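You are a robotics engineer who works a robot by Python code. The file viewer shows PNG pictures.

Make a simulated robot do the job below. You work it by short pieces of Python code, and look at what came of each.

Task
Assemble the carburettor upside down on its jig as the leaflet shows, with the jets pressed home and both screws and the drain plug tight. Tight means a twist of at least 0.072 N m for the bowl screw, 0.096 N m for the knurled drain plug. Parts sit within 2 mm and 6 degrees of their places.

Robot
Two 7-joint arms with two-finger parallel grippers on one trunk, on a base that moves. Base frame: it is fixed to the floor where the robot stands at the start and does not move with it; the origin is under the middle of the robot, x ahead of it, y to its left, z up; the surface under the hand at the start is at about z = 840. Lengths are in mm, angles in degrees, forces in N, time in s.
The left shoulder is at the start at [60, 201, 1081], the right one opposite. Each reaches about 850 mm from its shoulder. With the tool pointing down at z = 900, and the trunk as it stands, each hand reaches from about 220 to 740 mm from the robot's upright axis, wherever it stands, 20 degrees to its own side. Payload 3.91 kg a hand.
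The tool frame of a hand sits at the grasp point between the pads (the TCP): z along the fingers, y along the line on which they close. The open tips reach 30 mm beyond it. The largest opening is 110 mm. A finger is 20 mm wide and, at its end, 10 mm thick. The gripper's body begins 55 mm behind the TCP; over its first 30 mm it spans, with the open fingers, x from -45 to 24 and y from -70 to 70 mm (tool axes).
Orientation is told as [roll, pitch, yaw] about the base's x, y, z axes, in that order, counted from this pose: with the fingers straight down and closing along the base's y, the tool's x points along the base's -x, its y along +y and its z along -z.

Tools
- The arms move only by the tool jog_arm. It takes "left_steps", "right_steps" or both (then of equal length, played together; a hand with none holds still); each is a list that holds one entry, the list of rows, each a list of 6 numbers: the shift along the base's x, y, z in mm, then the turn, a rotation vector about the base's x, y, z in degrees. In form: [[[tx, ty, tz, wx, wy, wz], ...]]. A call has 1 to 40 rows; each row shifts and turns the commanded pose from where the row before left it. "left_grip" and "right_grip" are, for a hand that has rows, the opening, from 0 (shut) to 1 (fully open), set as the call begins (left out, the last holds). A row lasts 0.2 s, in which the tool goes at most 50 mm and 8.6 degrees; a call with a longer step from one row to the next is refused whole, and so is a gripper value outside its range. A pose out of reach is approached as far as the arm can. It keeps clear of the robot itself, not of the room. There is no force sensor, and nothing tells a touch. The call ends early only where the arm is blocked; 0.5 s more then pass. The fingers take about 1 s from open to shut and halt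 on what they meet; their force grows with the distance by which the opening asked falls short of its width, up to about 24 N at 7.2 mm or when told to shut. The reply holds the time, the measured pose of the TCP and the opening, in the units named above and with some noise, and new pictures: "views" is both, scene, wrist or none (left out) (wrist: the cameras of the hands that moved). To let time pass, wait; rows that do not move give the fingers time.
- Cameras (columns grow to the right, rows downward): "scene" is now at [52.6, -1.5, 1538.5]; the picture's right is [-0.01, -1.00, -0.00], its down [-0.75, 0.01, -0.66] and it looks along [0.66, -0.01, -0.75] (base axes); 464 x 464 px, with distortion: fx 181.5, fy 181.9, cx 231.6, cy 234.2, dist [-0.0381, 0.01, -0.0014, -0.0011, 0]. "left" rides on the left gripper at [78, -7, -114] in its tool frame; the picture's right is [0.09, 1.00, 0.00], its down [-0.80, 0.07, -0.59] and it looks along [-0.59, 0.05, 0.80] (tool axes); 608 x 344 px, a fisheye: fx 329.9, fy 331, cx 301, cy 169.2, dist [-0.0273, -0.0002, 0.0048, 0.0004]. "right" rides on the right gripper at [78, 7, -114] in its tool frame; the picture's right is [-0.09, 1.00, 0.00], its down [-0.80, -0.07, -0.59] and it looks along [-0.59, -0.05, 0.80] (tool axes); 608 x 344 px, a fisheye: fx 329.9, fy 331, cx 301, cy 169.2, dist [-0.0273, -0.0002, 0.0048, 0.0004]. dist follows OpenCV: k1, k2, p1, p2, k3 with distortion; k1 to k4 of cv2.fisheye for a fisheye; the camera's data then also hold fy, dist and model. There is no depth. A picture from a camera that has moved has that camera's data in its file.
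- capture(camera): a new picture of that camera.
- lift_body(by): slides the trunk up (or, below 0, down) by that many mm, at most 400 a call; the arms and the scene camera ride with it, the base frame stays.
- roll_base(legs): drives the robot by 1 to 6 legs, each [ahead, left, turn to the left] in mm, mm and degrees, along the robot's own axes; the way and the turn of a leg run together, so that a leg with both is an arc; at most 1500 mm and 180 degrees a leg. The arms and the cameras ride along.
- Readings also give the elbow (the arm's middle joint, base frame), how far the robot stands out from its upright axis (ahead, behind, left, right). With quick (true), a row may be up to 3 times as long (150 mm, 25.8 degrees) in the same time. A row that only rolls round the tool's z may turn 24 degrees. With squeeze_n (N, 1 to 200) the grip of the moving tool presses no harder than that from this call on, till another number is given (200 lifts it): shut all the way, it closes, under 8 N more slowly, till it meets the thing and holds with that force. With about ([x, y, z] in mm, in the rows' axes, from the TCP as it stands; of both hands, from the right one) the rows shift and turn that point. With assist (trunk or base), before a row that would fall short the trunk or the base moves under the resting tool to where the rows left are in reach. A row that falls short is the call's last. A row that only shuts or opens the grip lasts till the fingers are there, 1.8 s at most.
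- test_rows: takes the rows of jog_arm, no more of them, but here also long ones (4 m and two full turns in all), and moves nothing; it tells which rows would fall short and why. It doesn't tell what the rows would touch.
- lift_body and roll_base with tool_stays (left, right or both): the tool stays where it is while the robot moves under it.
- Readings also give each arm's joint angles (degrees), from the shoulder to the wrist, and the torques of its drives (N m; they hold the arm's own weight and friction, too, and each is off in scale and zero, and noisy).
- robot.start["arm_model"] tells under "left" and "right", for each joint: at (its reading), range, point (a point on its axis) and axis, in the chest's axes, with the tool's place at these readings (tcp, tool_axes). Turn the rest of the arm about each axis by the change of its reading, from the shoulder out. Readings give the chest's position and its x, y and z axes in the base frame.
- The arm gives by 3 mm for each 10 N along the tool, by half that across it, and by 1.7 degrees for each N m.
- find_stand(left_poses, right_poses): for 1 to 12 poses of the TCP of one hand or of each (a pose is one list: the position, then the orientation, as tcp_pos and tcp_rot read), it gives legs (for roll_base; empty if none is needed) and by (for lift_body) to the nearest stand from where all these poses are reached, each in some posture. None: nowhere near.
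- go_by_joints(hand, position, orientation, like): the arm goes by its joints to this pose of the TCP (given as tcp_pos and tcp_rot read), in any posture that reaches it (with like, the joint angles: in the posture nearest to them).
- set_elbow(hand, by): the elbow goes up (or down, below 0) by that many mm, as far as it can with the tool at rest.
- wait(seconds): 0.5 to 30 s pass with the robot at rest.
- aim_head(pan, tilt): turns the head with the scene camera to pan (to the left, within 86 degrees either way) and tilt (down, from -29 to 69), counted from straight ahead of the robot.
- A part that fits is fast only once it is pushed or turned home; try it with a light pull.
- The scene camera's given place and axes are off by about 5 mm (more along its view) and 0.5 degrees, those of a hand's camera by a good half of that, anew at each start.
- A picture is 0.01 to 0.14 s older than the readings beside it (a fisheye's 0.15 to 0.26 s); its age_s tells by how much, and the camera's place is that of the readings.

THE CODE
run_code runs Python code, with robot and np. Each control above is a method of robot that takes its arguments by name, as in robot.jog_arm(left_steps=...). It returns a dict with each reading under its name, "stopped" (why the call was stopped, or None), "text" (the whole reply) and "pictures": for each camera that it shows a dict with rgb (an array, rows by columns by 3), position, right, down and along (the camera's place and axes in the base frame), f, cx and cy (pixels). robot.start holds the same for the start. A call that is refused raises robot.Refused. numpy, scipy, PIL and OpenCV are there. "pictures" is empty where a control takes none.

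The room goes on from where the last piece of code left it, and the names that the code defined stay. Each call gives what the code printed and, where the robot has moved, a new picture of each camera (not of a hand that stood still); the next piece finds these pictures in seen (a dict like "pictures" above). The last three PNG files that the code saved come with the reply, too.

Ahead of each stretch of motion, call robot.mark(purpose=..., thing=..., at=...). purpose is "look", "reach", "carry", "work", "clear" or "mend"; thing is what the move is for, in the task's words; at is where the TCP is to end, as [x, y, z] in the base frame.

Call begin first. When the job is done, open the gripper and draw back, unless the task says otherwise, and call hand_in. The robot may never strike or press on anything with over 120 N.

Request:
begin()

```text
The code runs in /workdir/runs/start0.
t: 0.0
left_tcp_pos: [427.3, 127.0, 1154.1]
left_tcp_rot: [-0.1, 0.1, 0.0]
left_gripper_width: 110.2
left_joint angles: [-27.0, 17.4, -3.4, 88.5, -17.4, 82.7, 27.2]
left_joint torques: [-2.61, -6.38, 2.62, -6.35, 0.01, 0.03, 0.0]
left_elbow: [149.1, 268.4, 1399.5]
right_tcp_pos: [380.7, -232.0, 1161.3]
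right_tcp_rot: [0.1, -0.1, -0.1]
right_gripper_width: 110.0
right_joint angles: [2.2, 3.4, 15.2, 97.5, -20.5, 84.3, 16.1]
right_joint torques: [-3.67, -6.31, 2.75, -5.21, 0.13, 0.02, 0.02]
right_elbow: [81.8, -321.6, 1397.2]
trunk travel left (down, up): [-525.0, 65.0]
robot x, y, heading: [3.3, -1.8, -0.1]
stands out: [478.0, 287.0, 340.0, 388.0]
chest position: [1.3, -0.2, 1080.2]
chest axes: [[1.0, 0.0, -0.0014], [0.0, 1.0, 0.0003], [0.0014, -0.0003, 1.0]]
head pan, tilt: [-0.7, 48.7]
at 0 s; pictures: scene, right, left
```

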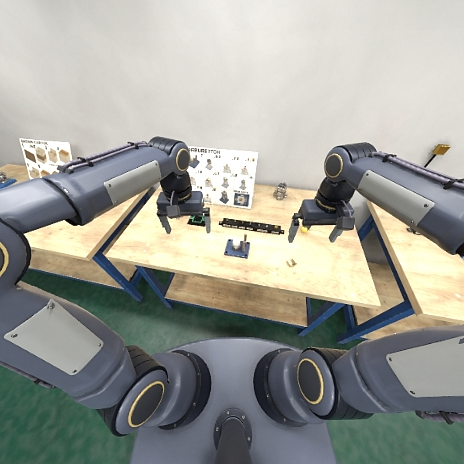

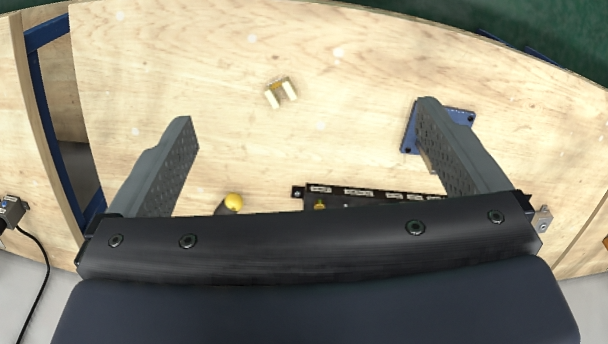

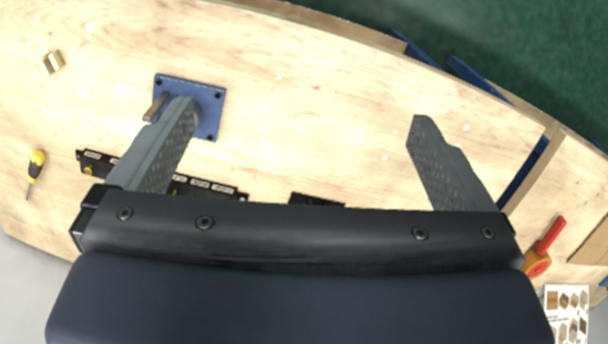

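```python
from PIL import Image
import cv2, json
print(robot.start.keys())
print(json.dumps(robot.start['arm_model'],default=lambda o:np.array(o).tolist()))
p=robot.start['pictures']
for k,v in p.items():
    print(k,{a:b for a,b in v.items() if a!='rgb'})
def save(name,rgb,box=None,s=1):
    if box: rgb=rgb[box[1]:box[3],box[0]:box[2]]
    im=cv2.resize(np.ascontiguousarray(rgb),None,fx=s,fy=s,interpolation=cv2.INTER_CUBIC)
    Image.fromarray(im).save(name)
save('a.png',p['scene']['rgb'],(150,130,340,290),6)
```

```text
dict_keys(['stopped', 'text', 't', 'left_tcp_pos', 'left_tcp_rot', 'left_gripper_width', 'left_joint angles', 'left_joint torques', 'left_elbow', 'right_tcp_pos', 'right_tcp_rot', 'right_gripper_width', 'right_joint angles', 'right_joint torques', 'right_elbow', 'trunk travel left (down, up)', 'robot x, y, heading', 'stands out', 'chest position', 'chest axes', 'head pan, tilt', 'pictures', 'arm_model'])
{"left": {"at": [-27.01, 17.44, -3.42, 88.54, -17.44, 82.67, 27.23], "range": [[-129.0, 129.0], [-84.0, 118.0], [-147.0, 147.0], [2.0, 152.0], [-164.0, 164.0], [-115.0, 115.0], [-172.0, 172.0]], "point": [[58.7, 146.5, -150.9], [58.5, 201.7, 0.3], [85.4, 221.9, 95.9], [148.3, 269.1, 319.1], [236.4, 223.8, 306.5], [423.5, 127.6, 279.9], [423.7, 127.5, 209.9]], "axis": [[-0.0013, 0.3431, 0.9393], [0.4546, 0.8368, -0.3051], [-0.2656, -0.1996, -0.9432], [0.4031, 0.8657, -0.2967], [-0.8823, 0.4538, 0.1254], [0.4575, 0.8892, 0.0007], [-0.0023, 0.0004, 1.0]], "slides": [false, false, false, false, false, false, false], "tcp": [424.0, 127.5, 74.9], "tool_axes": [[-1.0, -0.0002, -0.0023], [-0.0002, 1.0, -0.0004], [0.0023, -0.0004, -1.0]]}, "right": {"at": [2.15, 3.41, 15.21, 97.47, -20.52, 84.27, 16.14], "range": [[-129.0, 129.0], [-84.0, 118.0], [-147.0, 147.0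], [2.0, 152.0], [-164.0, 164.0], [-115.0, 115.0], [-172.0, 172.0]], "point": [[58.7, -146.0, -150.8], [58.5, -201.1, 0.4], [64.4, -236.0, 95.4], [78.1, -317.4, 317.1], [173.6, -290.0, 307.4], [376.6, -231.7, 286.8], [376.8, -231.7, 216.8]], "axis": [[0.0013, 0.3427, -0.9395], [0.0371, 0.9388, 0.3425], [0.0581, -0.3441, 0.9371], [-0.226, 0.9098, 0.3481], [0.9566, 0.2748, -0.0971], [-0.2762, 0.9611, -0.0008], [0.0028, 0.0, -1.0]], "slides": [false, false, false, false, false, false, false], "tcp": [377.2, -231.7, 81.8], "tool_axes": [[-1.0, 0.0019, -0.0028], [0.0019, 1.0, 0.0], [0.0028, 0.0, -1.0]]}}
scene {'position': array([ 5.2600e+01, -1.5000e+00,  1.5385e+03]), 'right': array([-1.280e-02, -9.999e-01, -2.000e-04]), 'down': array([-0.7525,  0.0098, -0.6585]), 'along': array([ 0.6585, -0.0082, -0.7526]), 'f': 181.5, 'cx': 231.6, 'cy': 234.2, 'fy': 181.9, 'dist': array([-0.0381,  0.01  , -0.0014, -0.0011,  0.    ]), 'model': 'radial', 'age_s': 0.041}
right {'position': array([ 301.9, -225. , 1273.4]), 'right': array([8.930e-02, 9.961e-01, 5.000e-04]), 'down': array([ 0.8011, -0.0722,  0.5941]), 'along': array([ 0.5918, -0.0526, -0.8044]), 'f': 329.9, 'cx': 301.0, 'cy': 169.2, 'fy': 331.0, 'dist': array([-0.0273, -0.0002,  0.0048,  0.0004]), 'model': 'fisheye', 'age_s': 0.241}
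left {'position': array([ 348.3,  121.6, 1267.9]), 'right': array([-0.0879,  0.9961,  0.0031]), 'down': array([0.8017, 0.0688, 0.5938]), 'along': array([ 0.5912,  0.0547, -0.8046]), 'f': 329.9, 'cx': 301.0, 'cy': 169.2, 'fy': 331.0, 'dist': array([-0.0273, -0.0002,  0.0048,  0.0004]), 'model': 'fisheye', 'age_s': 0.235}
at 0 s; pictures: a.png
```

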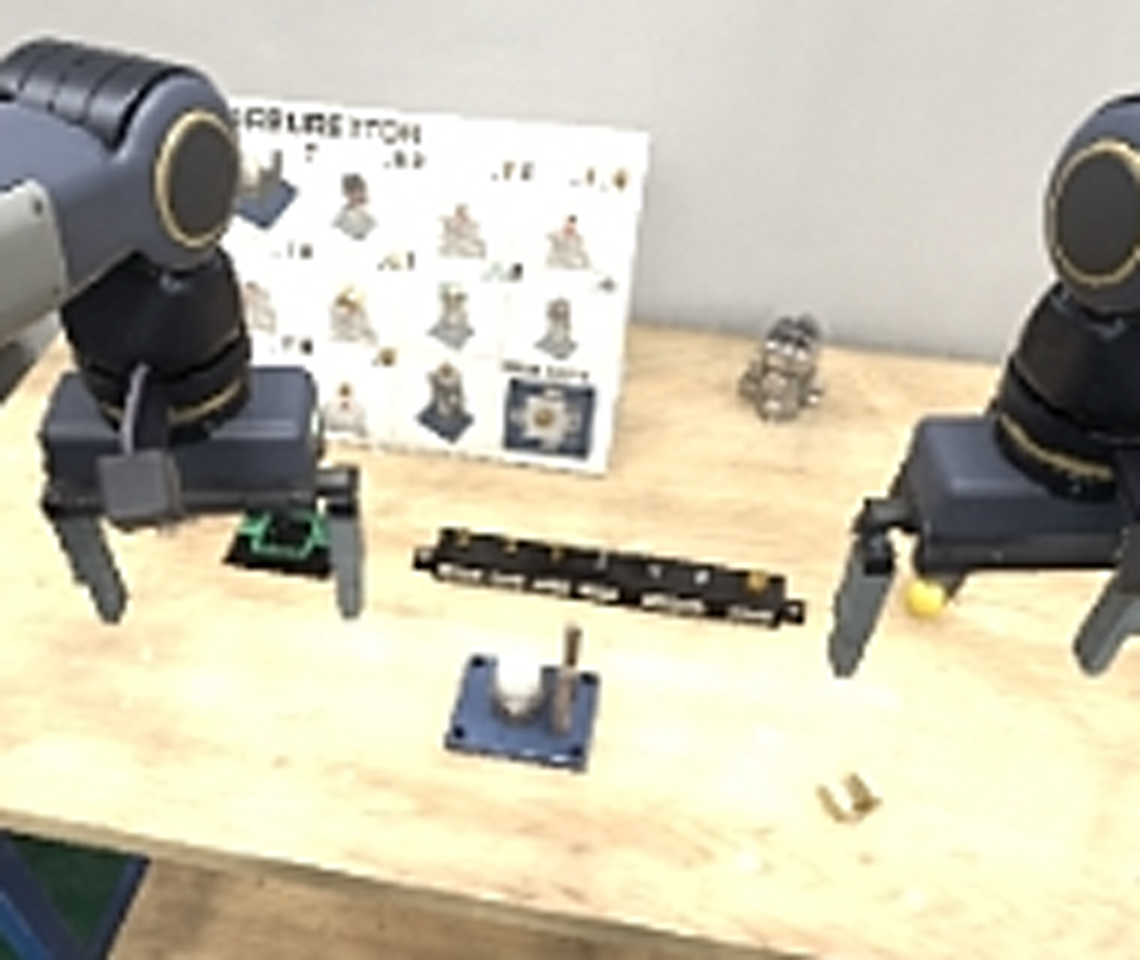

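```python
from scipy.spatial.transform import Rotation as Rot
np.set_printoptions(precision=2,suppress=True,linewidth=160)
def Kof(c): return np.array([[c['f'],0,c['cx']],[0,c.get('fy',c['f']),c['cy']],[0,0,1.]])
def Rof(c):
    R=np.array([c['right'],c['down'],c['along']],float).T
    u,s,vt=np.linalg.svd(R); return u@vt
def ray(c,uv):
    uv=np.array(uv,float).reshape(-1,1,2)
    if c['model']=='fisheye': n=cv2.fisheye.undistortPoints(uv,Kof(c),np.array(c['dist'],float))
    else: n=cv2.undistortPointsIter(uv,Kof(c),np.array(c['dist'],float),None,None,(3,100,1e-9))
    n=n.reshape(-1,2); d=np.c_[n,np.ones(len(n))]@Rof(c).T
    d/=np.linalg.norm(d,axis=1)[:,None]
    return d[0] if len(d)==1 else d
def onz(c,uv,z):
    d=ray(c,uv); o=np.array(c['position'],float)
    if d.ndim==1: return o+d*(z-o[2])/d[2]
    return o+d*((z-o[2])/d[:,2])[:,None]
def proj(c,P):
    P=np.array(P,float); one=P.ndim==1
    Q=(P.reshape(-1,3)-c['position'])@Rof(c)
    if c['model']=='fisheye':
        r=np.hypot(Q[:,0],Q[:,1]); th=np.arctan2(r,Q[:,2]); k=c['dist']
        td=th*(1+k[0]*th**2+k[1]*th**4+k[2]*th**6+k[3]*th**8)
        s=td/np.maximum(r,1e-9)
        uv=np.c_[c['f']*Q[:,0]*s+c['cx'],c['fy']*Q[:,1]*s+c['cy']]
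    else:
        uv=cv2.projectPoints(Q.reshape(-1,1,3),np.zeros(3),np.zeros(3),Kof(c),np.array(c['dist'],float))[0].reshape(-1,2)
    return uv[0] if one else uv
def tri(obs):
    A=np.zeros((3,3));b=np.zeros(3)
    for c,uv in obs:
        d=ray(c,uv);M=np.eye(3)-np.outer(d,d);A+=M;b+=M@np.array(c['position'])
    P=np.linalg.solve(A,b)
    return P,[np.round(proj(c,P)-np.array(uv),1).tolist() for c,uv in obs]
S0=p['scene'];R0=p['right'];L0=p['left']
def z6(x,y): return (150+x/6-0.42,130+y/6-0.42)
for n,uv in dict(jig=z6(520,715),float_=z6(850,800),body=z6(780,400),rackL=z6(425,560),rackR=z6(793,610),gasket=z6(285,545),leafBR=z6(605,472),leafBL=z6(320,440),driver=z6(925,600)).items():
    print(n,onz(S0,uv,840))
print(tri([(S0,z6(850,800)),(R0,(281,92)),(L0,(53,63))]))
print(tri([(S0,z6(793,610)),(R0,(297,192))]))
r=robot.capture(camera='scene'); print(r.keys(), r['text'])
save('a.png',R0['rgb'],None,2);save('b.png',L0['rgb'],None,2);save('c.png',S0['rgb'],None,2.5)
```

```text
jig [571.24 -30.19 840.  ]
float_ [ 488.12 -276.43  840.  ]
body [ 975.92 -314.95  840.  ]
rackL [745.44  50.3  840.  ]
rackR [ 680.6  -270.46  840.  ]
gasket [766.35 178.77 840.  ]
leafBR [ 863.53 -121.8   840.  ]
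leafBL [915.94 160.51 840.  ]
driver [ 690.77 -389.49  840.  ]
(array([ 482.03, -270.5 ,  845.5 ]), [[-0.7, 0.5], [-1.0, 0.9], [-1.1, 0.6]])
(array([ 657.38, -262.45,  859.68]), [[0.1, 0.8], [0.5, 2.5]])
dict_keys(['stopped', 'text', 'taken', 'pictures']) taken
at 0 s; pictures: a.png, b.png, c.png
```

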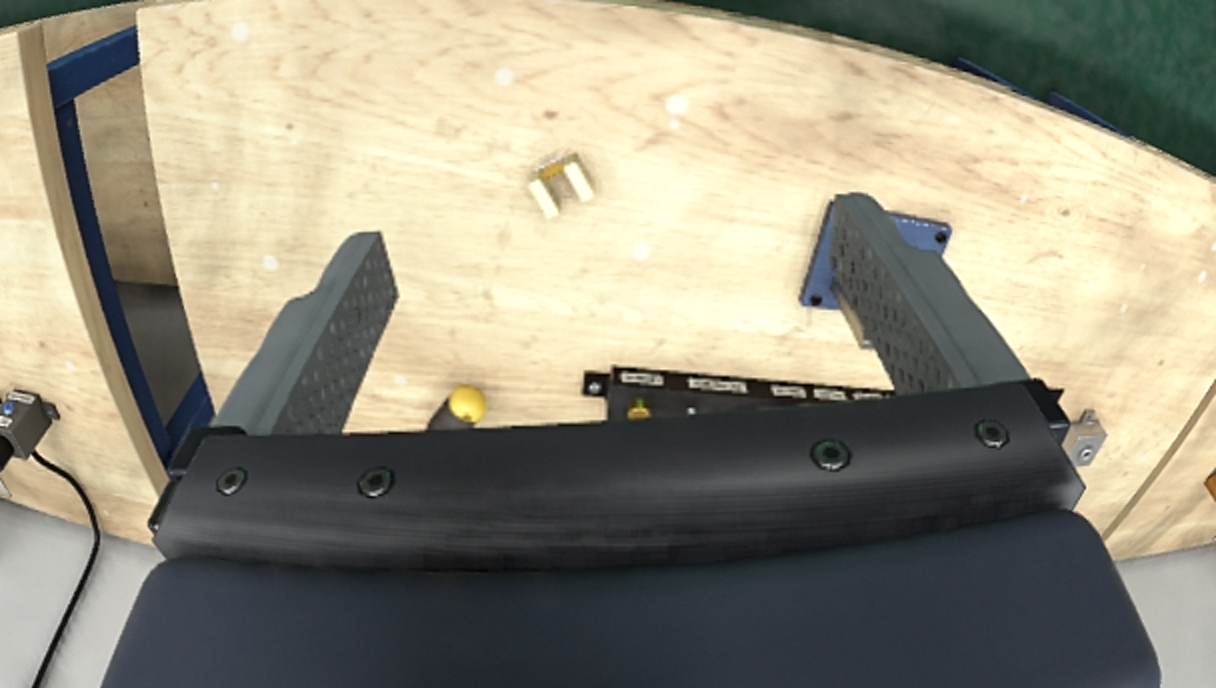

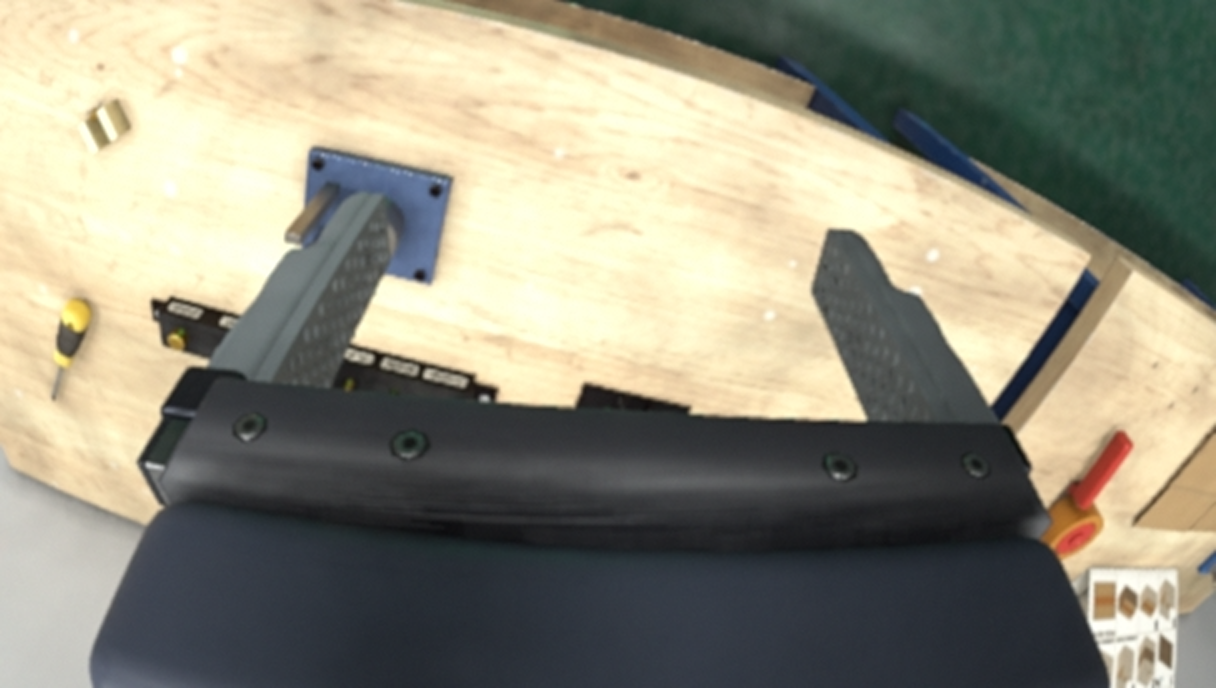

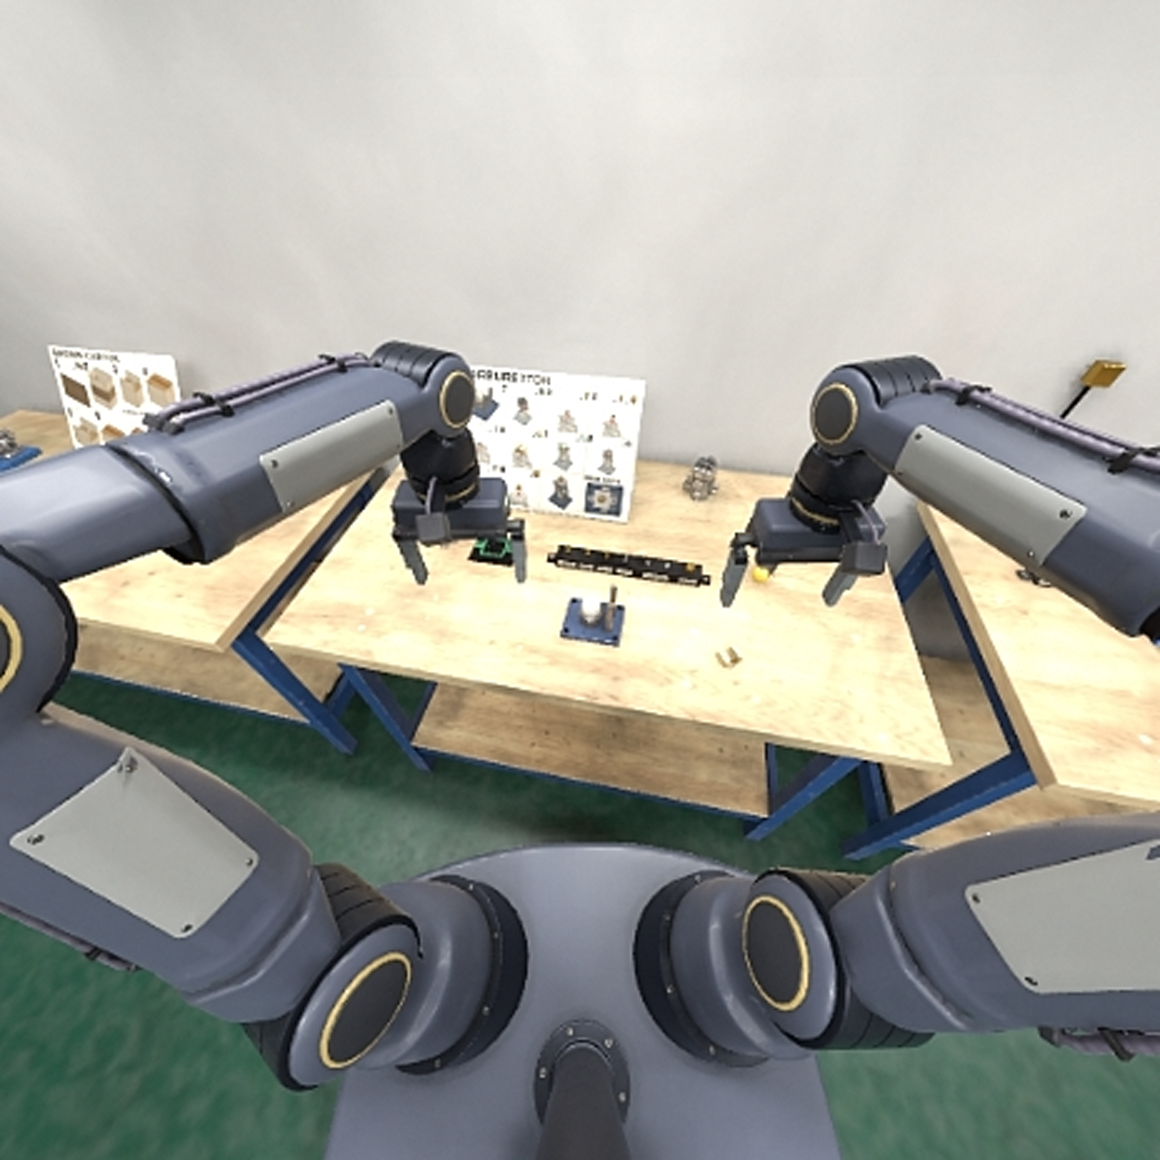

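```python
def z25(x,y): return (x/2.5-0.3,y/2.5-0.3)
a=onz(S0,z25(258,632),840);b=onz(S0,z25(950,765),840);print(a,b,np.degrees(np.arctan2((a-b)[0],(a-b)[1])))
e=(a-b)/np.linalg.norm(a-b)
BR=onz(S0,z6(605,472),840)
d=ray(S0,z6(648,133));o=S0['position'];t=((BR-o)@e)/(d@e);TR=o+t*d;print(BR,TR,np.linalg.norm(TR-BR))
n=np.cross(e,TR-BR);n/=np.linalg.norm(n);print(n)
for uv in [z6(230,97),z6(230,120)]:
    d=ray(S0,uv);print(o+d*((BR-o)@n)/(d@n))
print(onz(R0,(1087/2,440/2),860), onz(L0,(583/2,386/2),845),onz(L0,(690/2,408/2),845))
print(onz(L0,[(75/2,305/2),(55/2,398/2)],850))
print(onz(L0,[(311/2,148/2),(453/2,176/2),(432/2,283/2)],848))
def avg(cam,n=6):
    cs=[robot.capture(camera=cam)['pictures'][cam] for i in range(n)]
    c=dict(cs[0]); c['rgb']=np.clip(np.mean([x['rgb'].astype(float) for x in cs],0)+.5,0,255).astype(np.uint8)
    for k in ['position','right','down','along']: c[k]=np.mean([x[k] for x in cs],0)
    c['sd']=np.std([x['position'] for x in cs],0)
    return c
R1=avg('right');print(R1['sd'],R1['position']); save('a.png',R1['rgb'],(500,180,608,260),8)
S1=avg('scene');save('b.png',S1['rgb'],(260,170,300,210),16)
print(robot.find_stand(right_poses=[[690,-390,870,0,0,-11],[700,-100,880,0,0,-11],[745,30,880,0,0,-11],[570,-30,930,0,0,-11]])['text'])
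```

```text
[555.18 605.51 840.  ] [ 286.97 -580.26  840.  ] 12.745564973044827
[ 863.53 -121.8   840.  ] [ 966.75 -145.15 1125.16] 304.16260096571943
[ 0.91 -0.21 -0.35]
[1048.6   220.25 1123.03]
[1042.32  222.46 1105.23]
[801.65 294.37 860.  ] [709.94 138.75 845.  ] [727.52 233.59 845.  ]
[[ 659.21 -372.65  850.  ]
 [ 796.61 -482.    850.  ]]
[[507.39 -70.93 848.  ]
 [526.83  35.02 848.  ]
 [615.77  16.24 848.  ]]
[0. 0. 0.] [ 301.9 -225.  1273.4]
legs: [[75.0, 0.0, 0.0], [0.0, 0.0, 30.0]]
by: 0.0
at 0 s; pictures: scene, a.png, b.png
```

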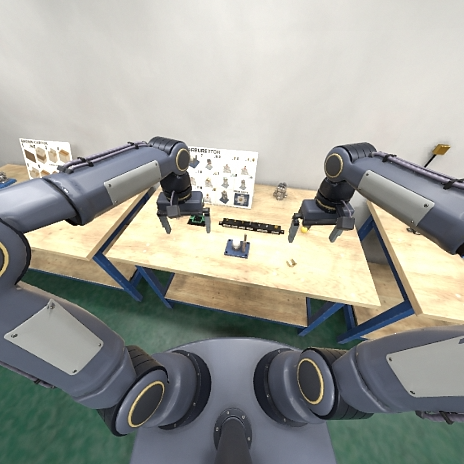

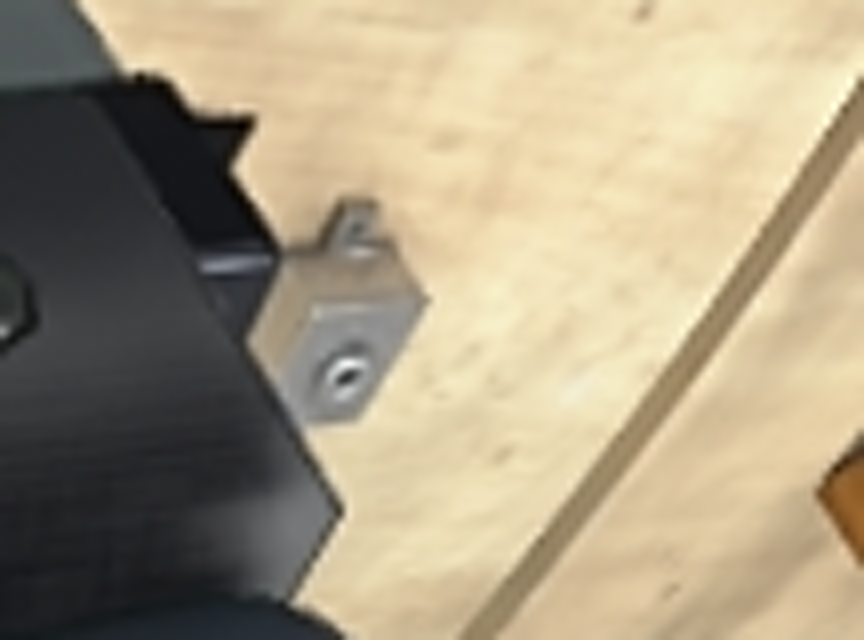

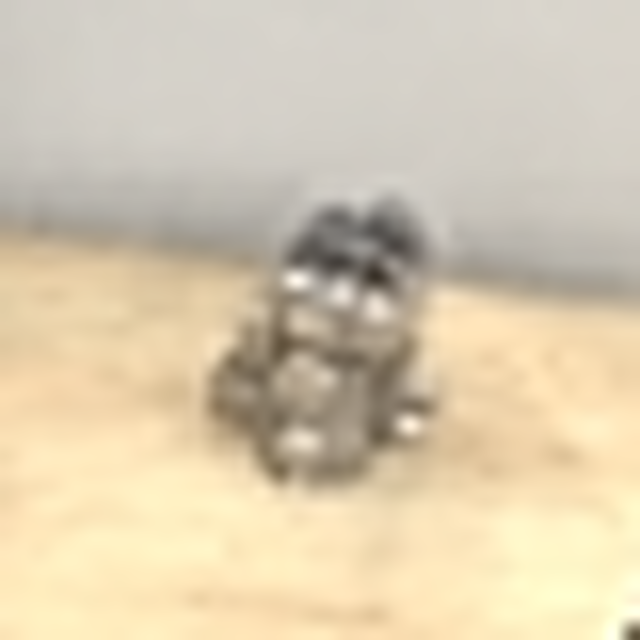

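```python
print(onz(S0,z25(415,748),200),onz(S0,z25(770,815),200),onz(S0,z25(580,843),300),onz(S0,z25(580,843),900))
robot.mark(purpose='reach',thing='jig and parts on the bench',at=[470,-230,1160])
r=robot.roll_base(legs=[[100,88,-12]])
print(r['text'])
S2=avg('scene',4);save('a.png',S2['rgb'],(100,120,364,320),4.5)
```

```text
[583.87 487.7  200.  ] [ 380.79 -529.9   200.  ] [302.19  -5.41 300.  ] [181.27  -3.51 900.  ]
t: 1.7
left_tcp_pos: [554.1, 110.3, 1153.4]
left_tcp_rot: [0.0, 0.1, -12.3]
left_gripper_width: 110.2
left_joint angles: [-27.0, 17.5, -3.4, 88.4, -17.4, 82.8, 27.2]
left_joint torques: [-2.7, -6.85, 2.73, -6.06, 0.05, 0.06, 0.02]
left_elbow: [313.3, 307.2, 1400.0]
right_tcp_pos: [431.1, -232.1, 1161.3]
right_tcp_rot: [0.0, 0.1, -12.3]
right_gripper_width: 110.0
right_joint angles: [2.2, 3.5, 15.2, 97.3, -20.5, 84.4, 16.1]
right_joint torques: [-3.81, -7.02, 3.09, -5.32, 0.17, 0.11, 0.03]
right_elbow: [118.9, -250.8, 1396.8]
trunk travel left (down, up): [-525.0, 65.0]
robot x, y, heading: [111.9, 77.9, -12.4]
stands out: [479.0, 287.0, 340.0, 388.0]
chest position: [109.8, 76.3, 1080.4]
chest axes: [[0.9771, -0.2129, -0.0017], [0.2129, 0.9771, 0.0001], [0.0017, -0.0005, 1.0]]
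head pan, tilt: [-0.7, 48.7]
at 2 s; pictures: scene, right, left, a.png
```

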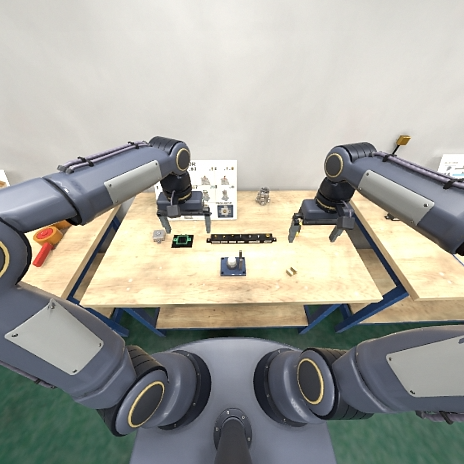

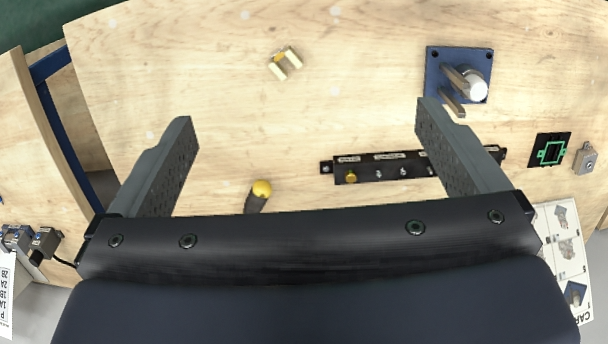

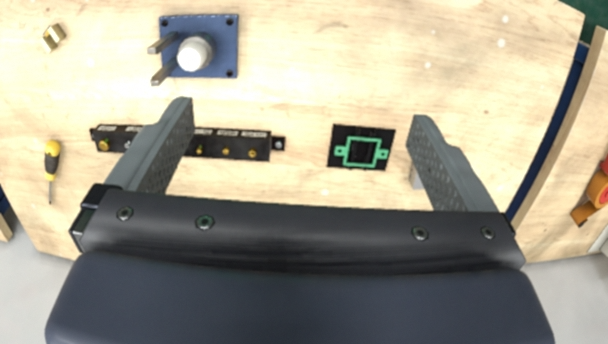

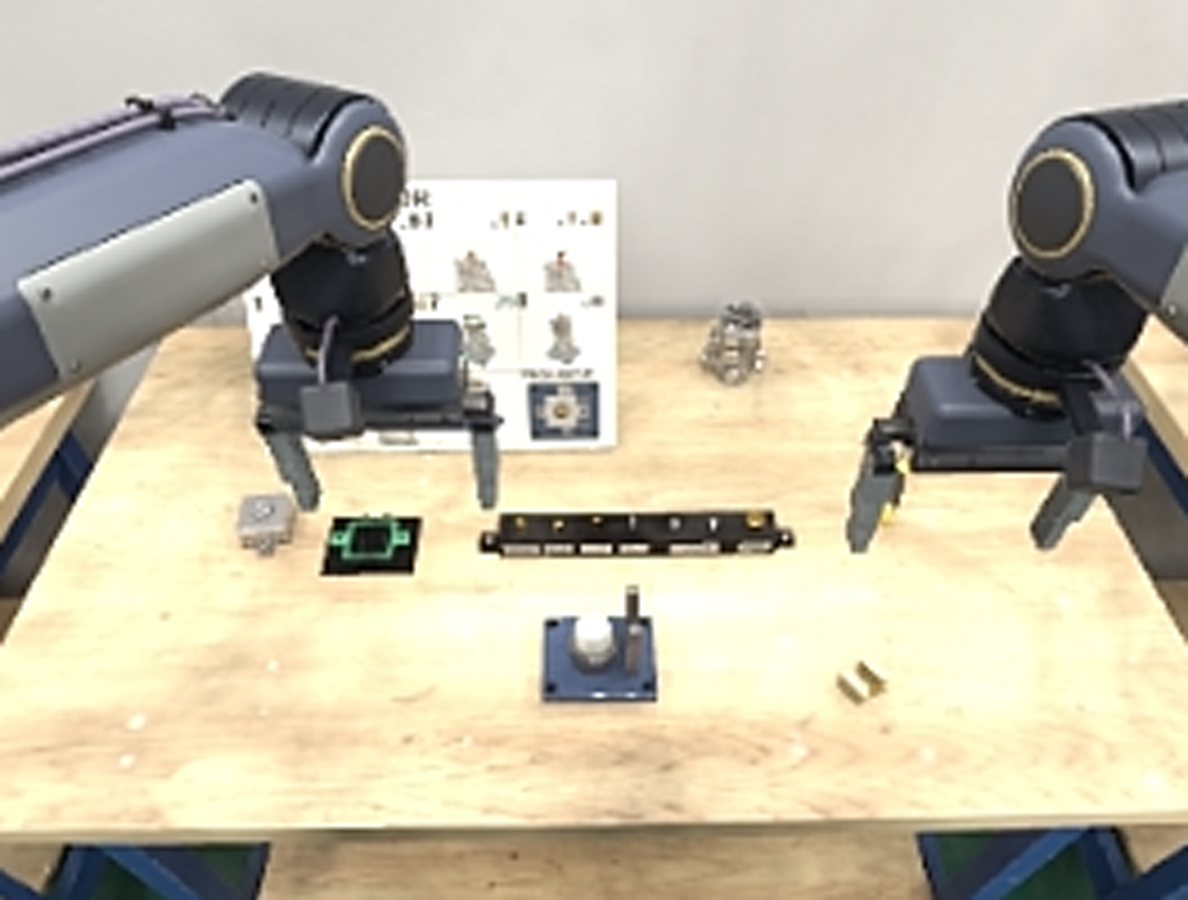

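```python
TH=-11.5
RB=Rot.from_euler('z',TH,degrees=True).as_matrix()   # bench->base
D0=np.diag([-1.,1,-1])
def toB(c):
    c=dict(c)
    if c.get('B'): return c
    for k in ['position','right','down','along']: c[k]=RB.T@np.array(c[k],float)
    c['B']=True; return c
def E(roll=0,pitch=0,yaw=0): return Rot.from_euler('xyz',[roll,pitch,yaw],degrees=True).as_matrix()@D0
def eul(R): return Rot.from_matrix(R@D0).as_euler('xyz',degrees=True)
last={}; cmd={}; LOG=[]
def upd(r):
    global lastr
    lastr=r
    for h in ['left','right']:
        if h+'_tcp_pos' in r:
            last[h]=(RB.T@np.array(r[h+'_tcp_pos']),RB.T@E(*r[h+'_tcp_rot']))
    LOG.append({k:v for k,v in r.items() if k not in('pictures','text')})
def show(hs=('left','right')):
    r=lastr
    print('t',r['t'],'stopped',r['stopped'],'base',r['robot x, y, heading'],'chest',r['chest position'])
    for h in hs:
        print(h,last[h][0],eul(last[h][1]),'w',r[h+'_gripper_width'],'| err',last[h][0]-cmd[h][0],np.degrees(Rot.from_matrix(last[h][1]@cmd[h][1].T).as_rotvec()))
        print('   q',r[h+'_joint angles'],'tau',r[h+'_joint torques'])
def sync(h=None):
    for k in ([h] if h else ['left','right']): cmd[k]=(last[k][0].copy(),last[k][1].copy())
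upd(r);sync()
from scipy.spatial.transform import Slerp
from scipy.interpolate import PchipInterpolator
def plan(h,wps,v=40,w=7.5,n=None,ease=True,start=None):
    P0,R0_=start or cmd[h]
    Ps=[P0]+[np.array(a,float) for a,b in wps]; Rs=[R0_]
    for a,b in wps: Rs.append(Rs[-1] if b is None else b)
    L=[max(np.linalg.norm(Ps[i+1]-Ps[i])/v,np.degrees(Rot.from_matrix(Rs[i+1]@Rs[i].T).magnitude())/w,1e-3) for i in range(len(wps))]
    T=np.r_[0,np.cumsum(L)]
    N=n or max(1,int(np.ceil(T[-1]+(1 if ease and T[-1]>1.5 else 0))))
    if ease and N>=3:
        wt=np.ones(N);wt[0]=wt[-1]=.5; s=np.r_[0,np.cumsum(wt)]/wt.sum()*T[-1]
    else: s=np.linspace(0,T[-1],N+1)
    s=np.clip(s,0,T[-1])
    PP=np.array([np.interp(s,T,np.array(Ps)[:,k]) for k in range(3)]).T
    RR=Slerp(T,Rot.from_matrix(Rs))(s)
    rows=[np.r_[RB@(PP[i+1]-PP[i]),RB@np.degrees((RR[i+1]*RR[i].inv()).as_rotvec())].tolist() for i in range(N)]
    return rows,(Ps[-1].copy(),Rs[-1].copy())
def mv(left=None,right=None,lg=None,rg=None,v=40,w=7.5,test=False,pad=0,quiet=False,**kw):
    W={h:x for h,x in (('left',left),('right',right)) if x is not None}
    N=max(len(plan(h,x,v,w)[0]) for h,x in W.items())
    a={};ends={}
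    for h,x in W.items():
        rows,ends[h]=plan(h,x,v,w,n=N); a[h+'_steps']=[rows+[[0]*6]*pad]
    if test:
        print(robot.test_rows(**a)['text']);return
    if lg is not None:a['left_grip']=lg/110
    if rg is not None:a['right_grip']=rg/110
    r=robot.jog_arm(**a,**kw); upd(r)
    for h in ends: cmd[h]=ends[h]
    if r['stopped'] or 'short' in r['text']: print(r['text'])
    if not quiet: show(tuple(W))
    return r
def mark(purpose,thing,at): robot.mark(purpose=purpose,thing=thing,at=[float(round(x,1)) for x in RB@np.array(at,float)])
def cap(cam,n=4): return toB(avg(cam,n))
S2=toB(S2);R2=cap('right');L2=cap('left');S0b=toB(S0);R0b=toB(R1);L0b=toB(L0)
show()
print(RB.T@BR,RB.T@TR)
def z45(x,y): return (100+x/4.5-.39,120+y/4.5-.39)
print('leaf TR',tri([(S0b,z6(648,133)),(S2,z45(617,180))]))
print('leaf BR',tri([(S0b,z6(605,472)),(S2,z45(617,449))]),onz(S2,z45(617,449),840))
print('body',tri([(S0b,z6(782,370)),(S2,z45(735,343))]))
save('a.png',R2['rgb'],(300,20,608,200),4);save('b.png',L2['rgb'],(20,0,440,210),3)
```

```text
t 1.7 stopped None base [111.9, 77.9, -12.4] chest [109.8, 76.3, 1080.4]
left [ 520.99  218.56 1153.4 ] [-0.   0.1 -0.8] w 110.2 | err [0. 0. 0.] [0. 0. 0.]
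   q [-27.0, 17.5, -3.4, 88.4, -17.4, 82.8, 27.2] tau [-2.7, -6.85, 2.73, -6.06, 0.05, 0.06, 0.02]
right [ 468.72 -141.49 1161.3 ] [-0.   0.1 -0.8] w 110.0 | err [0. 0. 0.] [0. 0. 0.]
   q [2.2, 3.5, 15.2, 97.3, -20.5, 84.4, 16.1] tau [-3.81, -7.02, 3.09, -5.32, 0.17, 0.11, 0.03]
[870.48  52.81 840.  ] [ 976.28   50.51 1125.16]
leaf TR (array([ 956.54,   49.62, 1133.99]), [[0.0, -0.0], [-0.0, 0.0]])
leaf BR (array([817.05,  50.45, 884.75]), [[-0.1, 0.1], [0.1, -0.1]]) [862.12  47.93 840.  ]
body (array([ 981.29, -104.98,  904.51]), [[0.2, -0.2], [-0.1, 0.3]])
at 2 s; pictures: a.png, b.png
```

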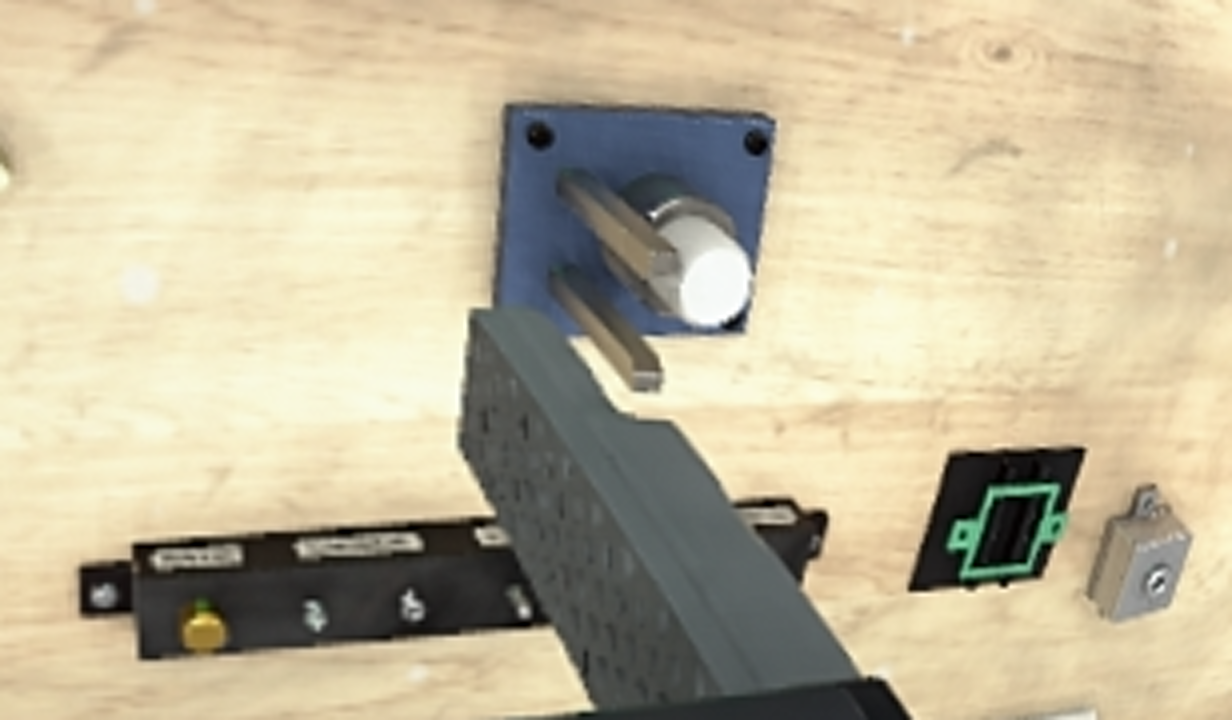

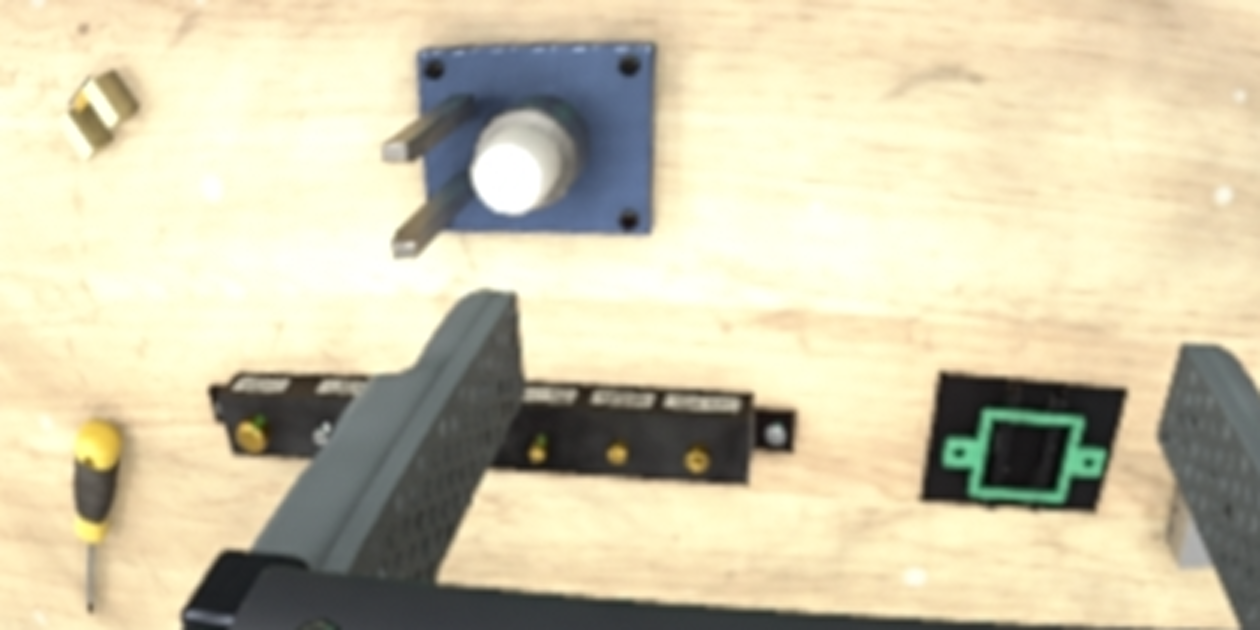

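```python
save('a.png',S0['rgb'],(120,240,360,360),5);save('b.png',S2['rgb'],(110,280,350,400),5)
for z in (150,200,250,300): print(z,onz(S0b,[z25(415,748),z25(770,815)],z)[:,:2].ravel(),onz(S2,[(156,329),(308,326)],z)[:,:2].ravel(),onz(S2,(232,337.5),z))
print(onz(S2,[(80,305),(383,300)],840))
```

```text
150 [ 490.72  616.18  494.74 -460.25] [ 484.91  619.17  474.64 -459.34] [419.82  84.78 150.  ]
200 [ 474.91  594.31  478.8  -443.35] [ 472.64  600.3   462.75 -439.37] [409.9   85.16 200.  ]
250 [ 459.11  572.45  462.85 -426.45] [ 460.38  581.43  450.85 -419.4 ] [399.97  85.53 250.  ]
300 [ 443.31  550.58  446.9  -409.55] [ 448.11  562.56  438.96 -399.43] [390.05  85.91 300.  ]
[[ 405.01  676.65  840.  ]
 [ 391.82 -512.74  840.  ]]
at 2 s; pictures: a.png, b.png
```

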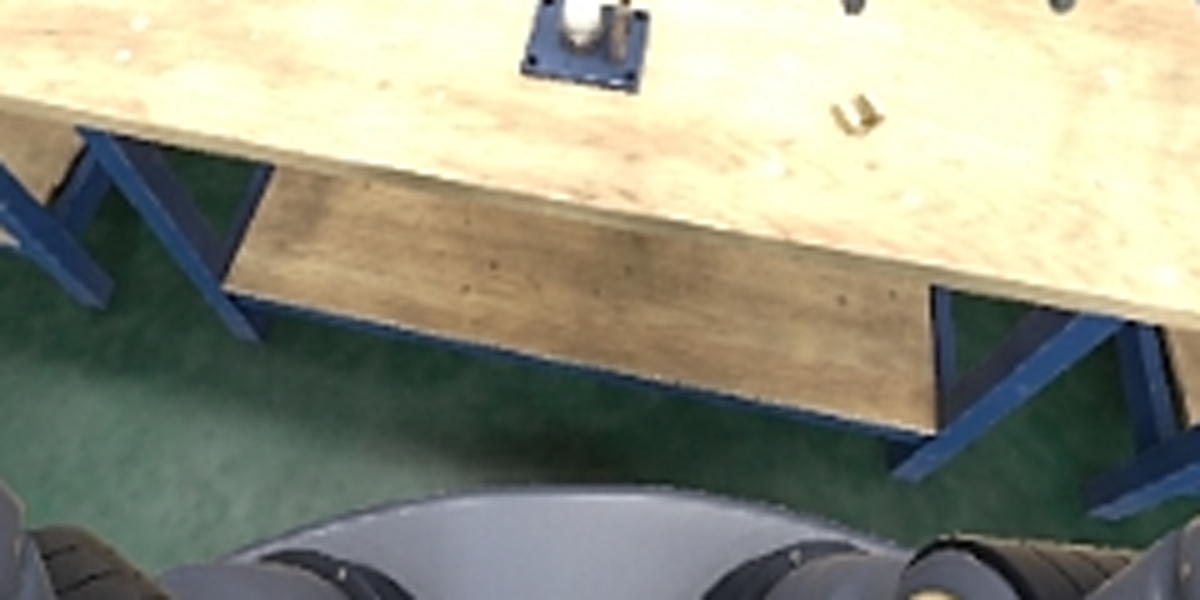

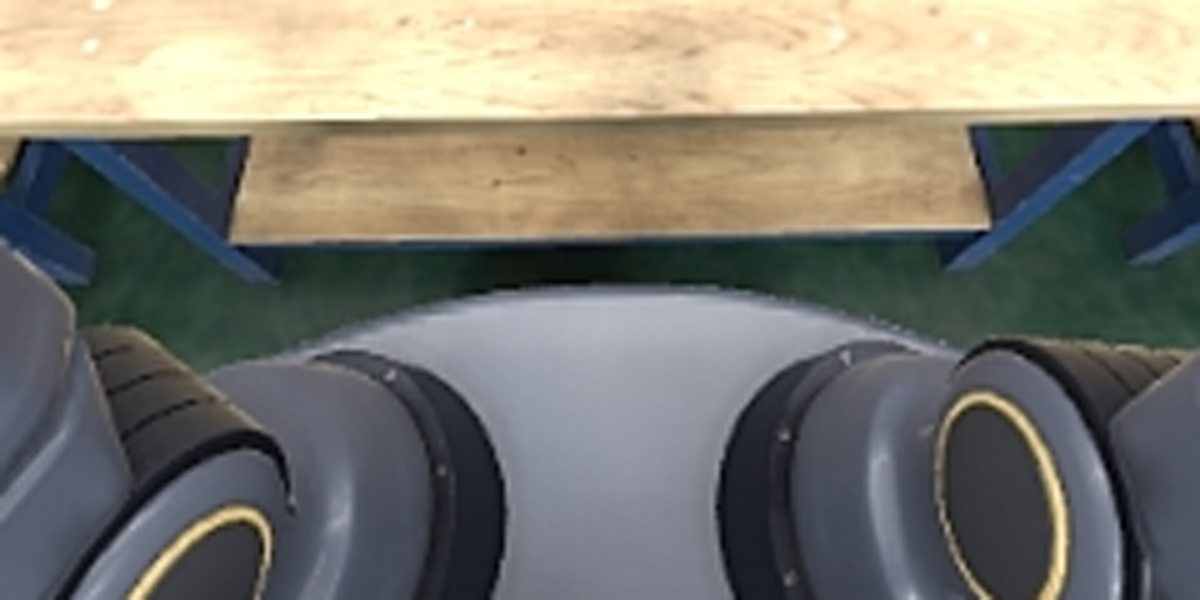

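```python
mark('reach','carburettor body',[534,-141,1161])
r=robot.roll_base(legs=[[65,0,0]]);upd(r);sync();show()
S3=cap('scene');R3=cap('right');L3=cap('left')
CAMOFF={'right':np.array([78,7,-114.]),'left':np.array([78,-7,-114.])}
def campose(h,C,R): return (np.array(C,float)-R@CAMOFF[h],R)
A=campose('right',[690,215,1150],E(0,-50,10))
print(A[0])
mv(left=[([560,440,1100],E(0,0,0))],right=[([700,0,1150],E(0,-25,5)),A],test=True)
```

```text
t 3.0 stopped None base [175.3, 62.5, -12.5] chest [173.4, 62.4, 1080.8]
left [ 586.67  216.71 1153.5 ] [ 0.   0.2 -0.8] w 110.2 | err [0. 0. 0.] [0. 0. 0.]
   q [-27.0, 17.6, -3.4, 88.3, -17.4, 82.8, 27.2] tau [-2.94, -7.02, 2.78, -6.05, 0.03, 0.14, 0.02]
right [ 533.18 -141.85 1161.5 ] [-0.   0.1 -0.8] w 110.0 | err [0. 0. 0.] [0. 0. 0.]
   q [2.2, 3.6, 15.2, 97.3, -20.5, 84.4, 16.1] tau [-3.71, -7.45, 3.08, -5.12, 0.22, 0.14, 0.03]
[ 826.59  231.98 1136.47]
every row is in reach
at 3 s; pictures: scene, right, left
```

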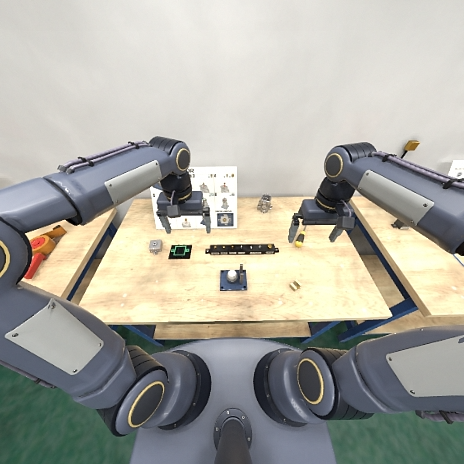

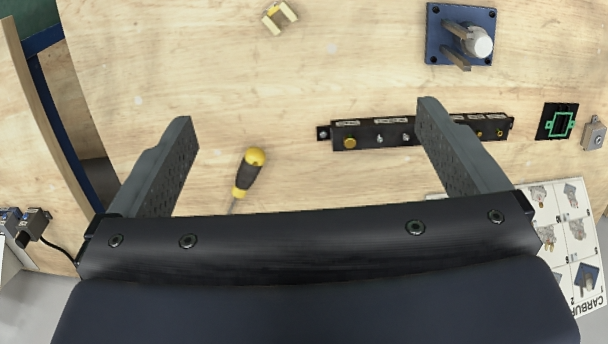

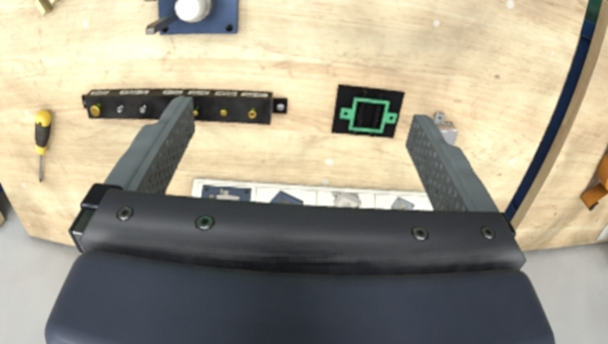

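```python
mark('look','leaflet',A[0])
mv(left=[([590,430,1090],E(0,0,0))],right=[([700,0,1150],E(0,-25,3)),campose('right',[700,225,1150],E(0,-50,6))])
Lf1=cap('right',6);L4=cap('left');S4=cap('scene')
save('a.png',Lf1['rgb'][:230][::-1,::-1],None,2.5)
```

```text
t 7.0 stopped None base [175.2, 62.5, -12.5] chest [175.0, 65.3, 1080.6]
left [ 587.94  430.15 1090.6 ] [ 0.1 -0.3  0.2] w 110.2 | err [-2.06  0.15  0.6 ] [ 0.1 -0.3  0.2]
   q [-4.1, 11.6, -14.8, 93.8, -17.9, 71.6, -4.2] tau [-2.33, -6.19, 2.54, -6.16, 0.04, 0.06, -0.03]
right [ 836.37  233.33 1135.3 ] [  0.2 -49.9   6. ] w 110.0 | err [-1.07  0.92 -1.17] [0.12 0.11 0.15]
   q [-35.4, 61.4, 9.2, 47.2, -61.6, 49.8, 54.2] tau [-7.09, -17.86, 2.41, -5.68, -0.31, -0.42, -0.05]
at 7 s; pictures: scene, right, left, a.png
```

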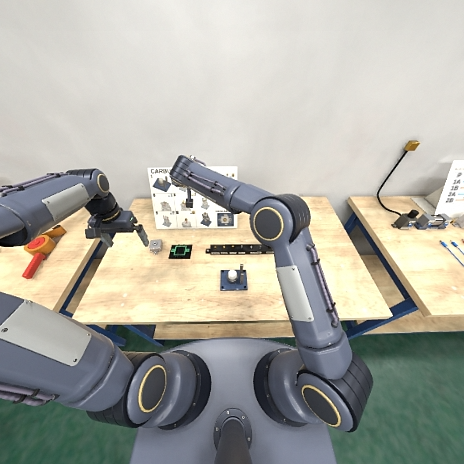

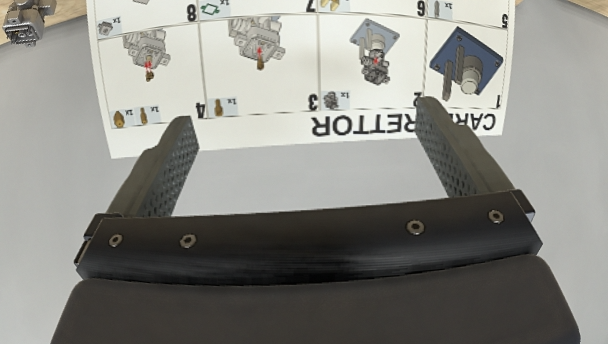

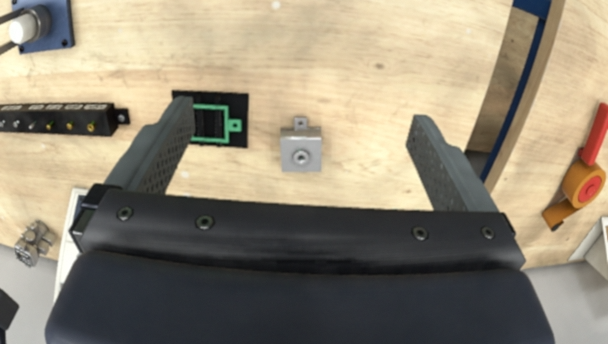

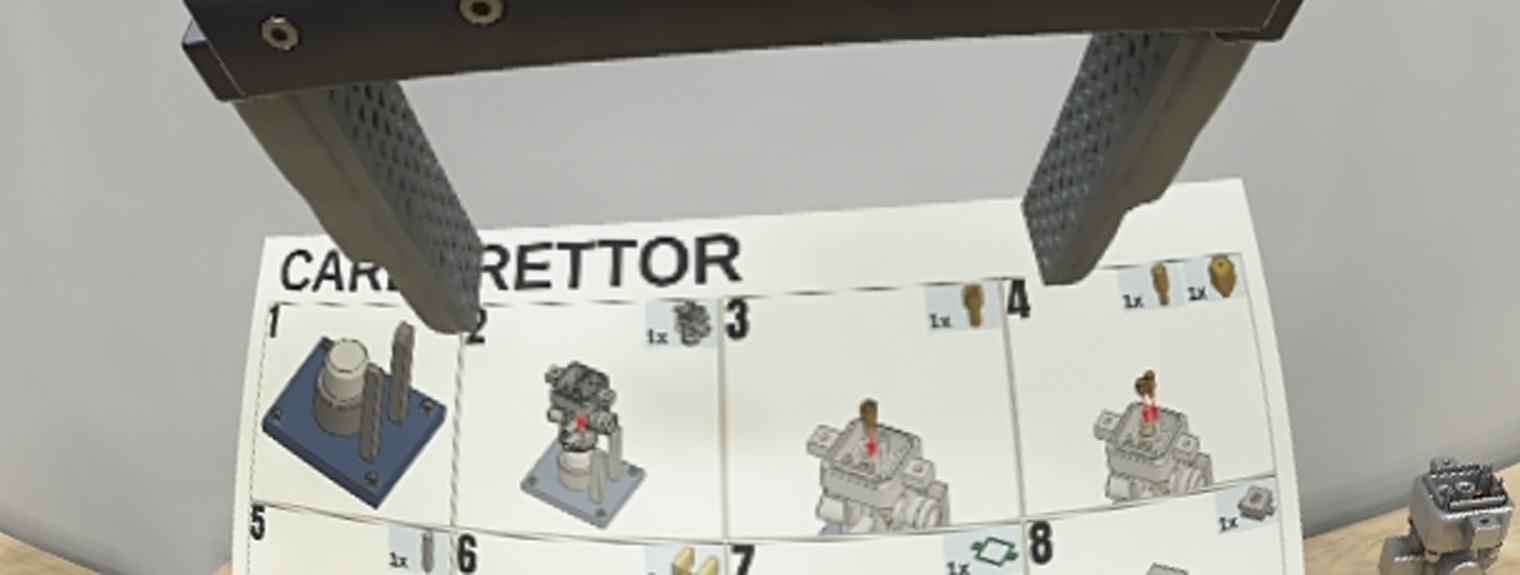

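```python
def zoom(c,box,s,name,flip=False,grid=True,gamma=1,pts=None,step=None,lines=None):
    x0,y0,x1,y1=[int(round(b)) for b in box];H,W=c['rgb'].shape[:2]
    x0=max(0,x0);y0=max(0,y0);x1=min(W,x1);y1=min(H,y1)
    im=cv2.resize(np.ascontiguousarray(c['rgb'][y0:y1,x0:x1]),None,fx=s,fy=s,interpolation=cv2.INTER_LANCZOS4)
    if gamma!=1: im=(255*(im/255.)**gamma).astype(np.uint8)
    f=lambda u,v:(int(round((u-x0+.5)*s-.5)),int(round((v-y0+.5)*s-.5)))
    if pts is not None:
        for q in np.array(pts).reshape(-1,2): cv2.drawMarker(im,f(*q),(255,0,0),cv2.MARKER_CROSS,9,1)
    if lines is not None:
        cols=[(255,0,0),(0,255,0),(0,200,255),(255,0,255),(255,255,0)]
        for i,l in enumerate(lines): cv2.polylines(im,[np.array([f(*q) for q in l],np.int32)],False,cols[i%5],1,cv2.LINE_AA)
    if flip: im=np.ascontiguousarray(im[::-1,::-1])
    elif grid:
        st=step or (5 if s>=10 else 10 if s>=5 else 20 if s>=2.5 else 50)
        for u in range((x0//st+1)*st,x1,st):
            X=f(u,0)[0];cv2.line(im,(X,0),(X,8),(255,0,0),1);cv2.line(im,(X,im.shape[0]-8),(X,im.shape[0]),(255,0,0),1);cv2.putText(im,str(u),(X-13,21),0,.42,(255,0,0),1,cv2.LINE_AA)
        for v in range((y0//st+1)*st,y1,st):
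            Y=f(0,v)[1];cv2.line(im,(0,Y),(8,Y),(255,0,0),1);cv2.line(im,(im.shape[1]-8,Y),(im.shape[1],Y),(255,0,0),1);cv2.putText(im,str(v),(10,Y+4),0,.42,(255,0,0),1,cv2.LINE_AA)
    if name: Image.fromarray(im).save(name)
    return im
zoom(Lf1,(90,10,320,130),6.5,'a.png',flip=True);zoom(Lf1,(310,10,515,125),7,'b.png',flip=True)
zoom(Lf1,(0,0,80,60),12,'c.png',flip=True)
print(tri([(Lf1,(111,158)),(S2,z45(617,180)),(S0b,z6(648,133))]))
print(tri([(Lf1,(501.5,135)),(S4,(147.5,167.5))]))
```

```text
(array([1004.76,   48.59, 1109.06]), [[1.9, 3.5], [-0.3, 0.2], [0.5, 0.7]])
(array([1005.68,  469.74, 1107.47]), [[-1.6, 1.5], [-0.3, 0.4]])
at 7 s; pictures: a.png, b.png, c.png
```

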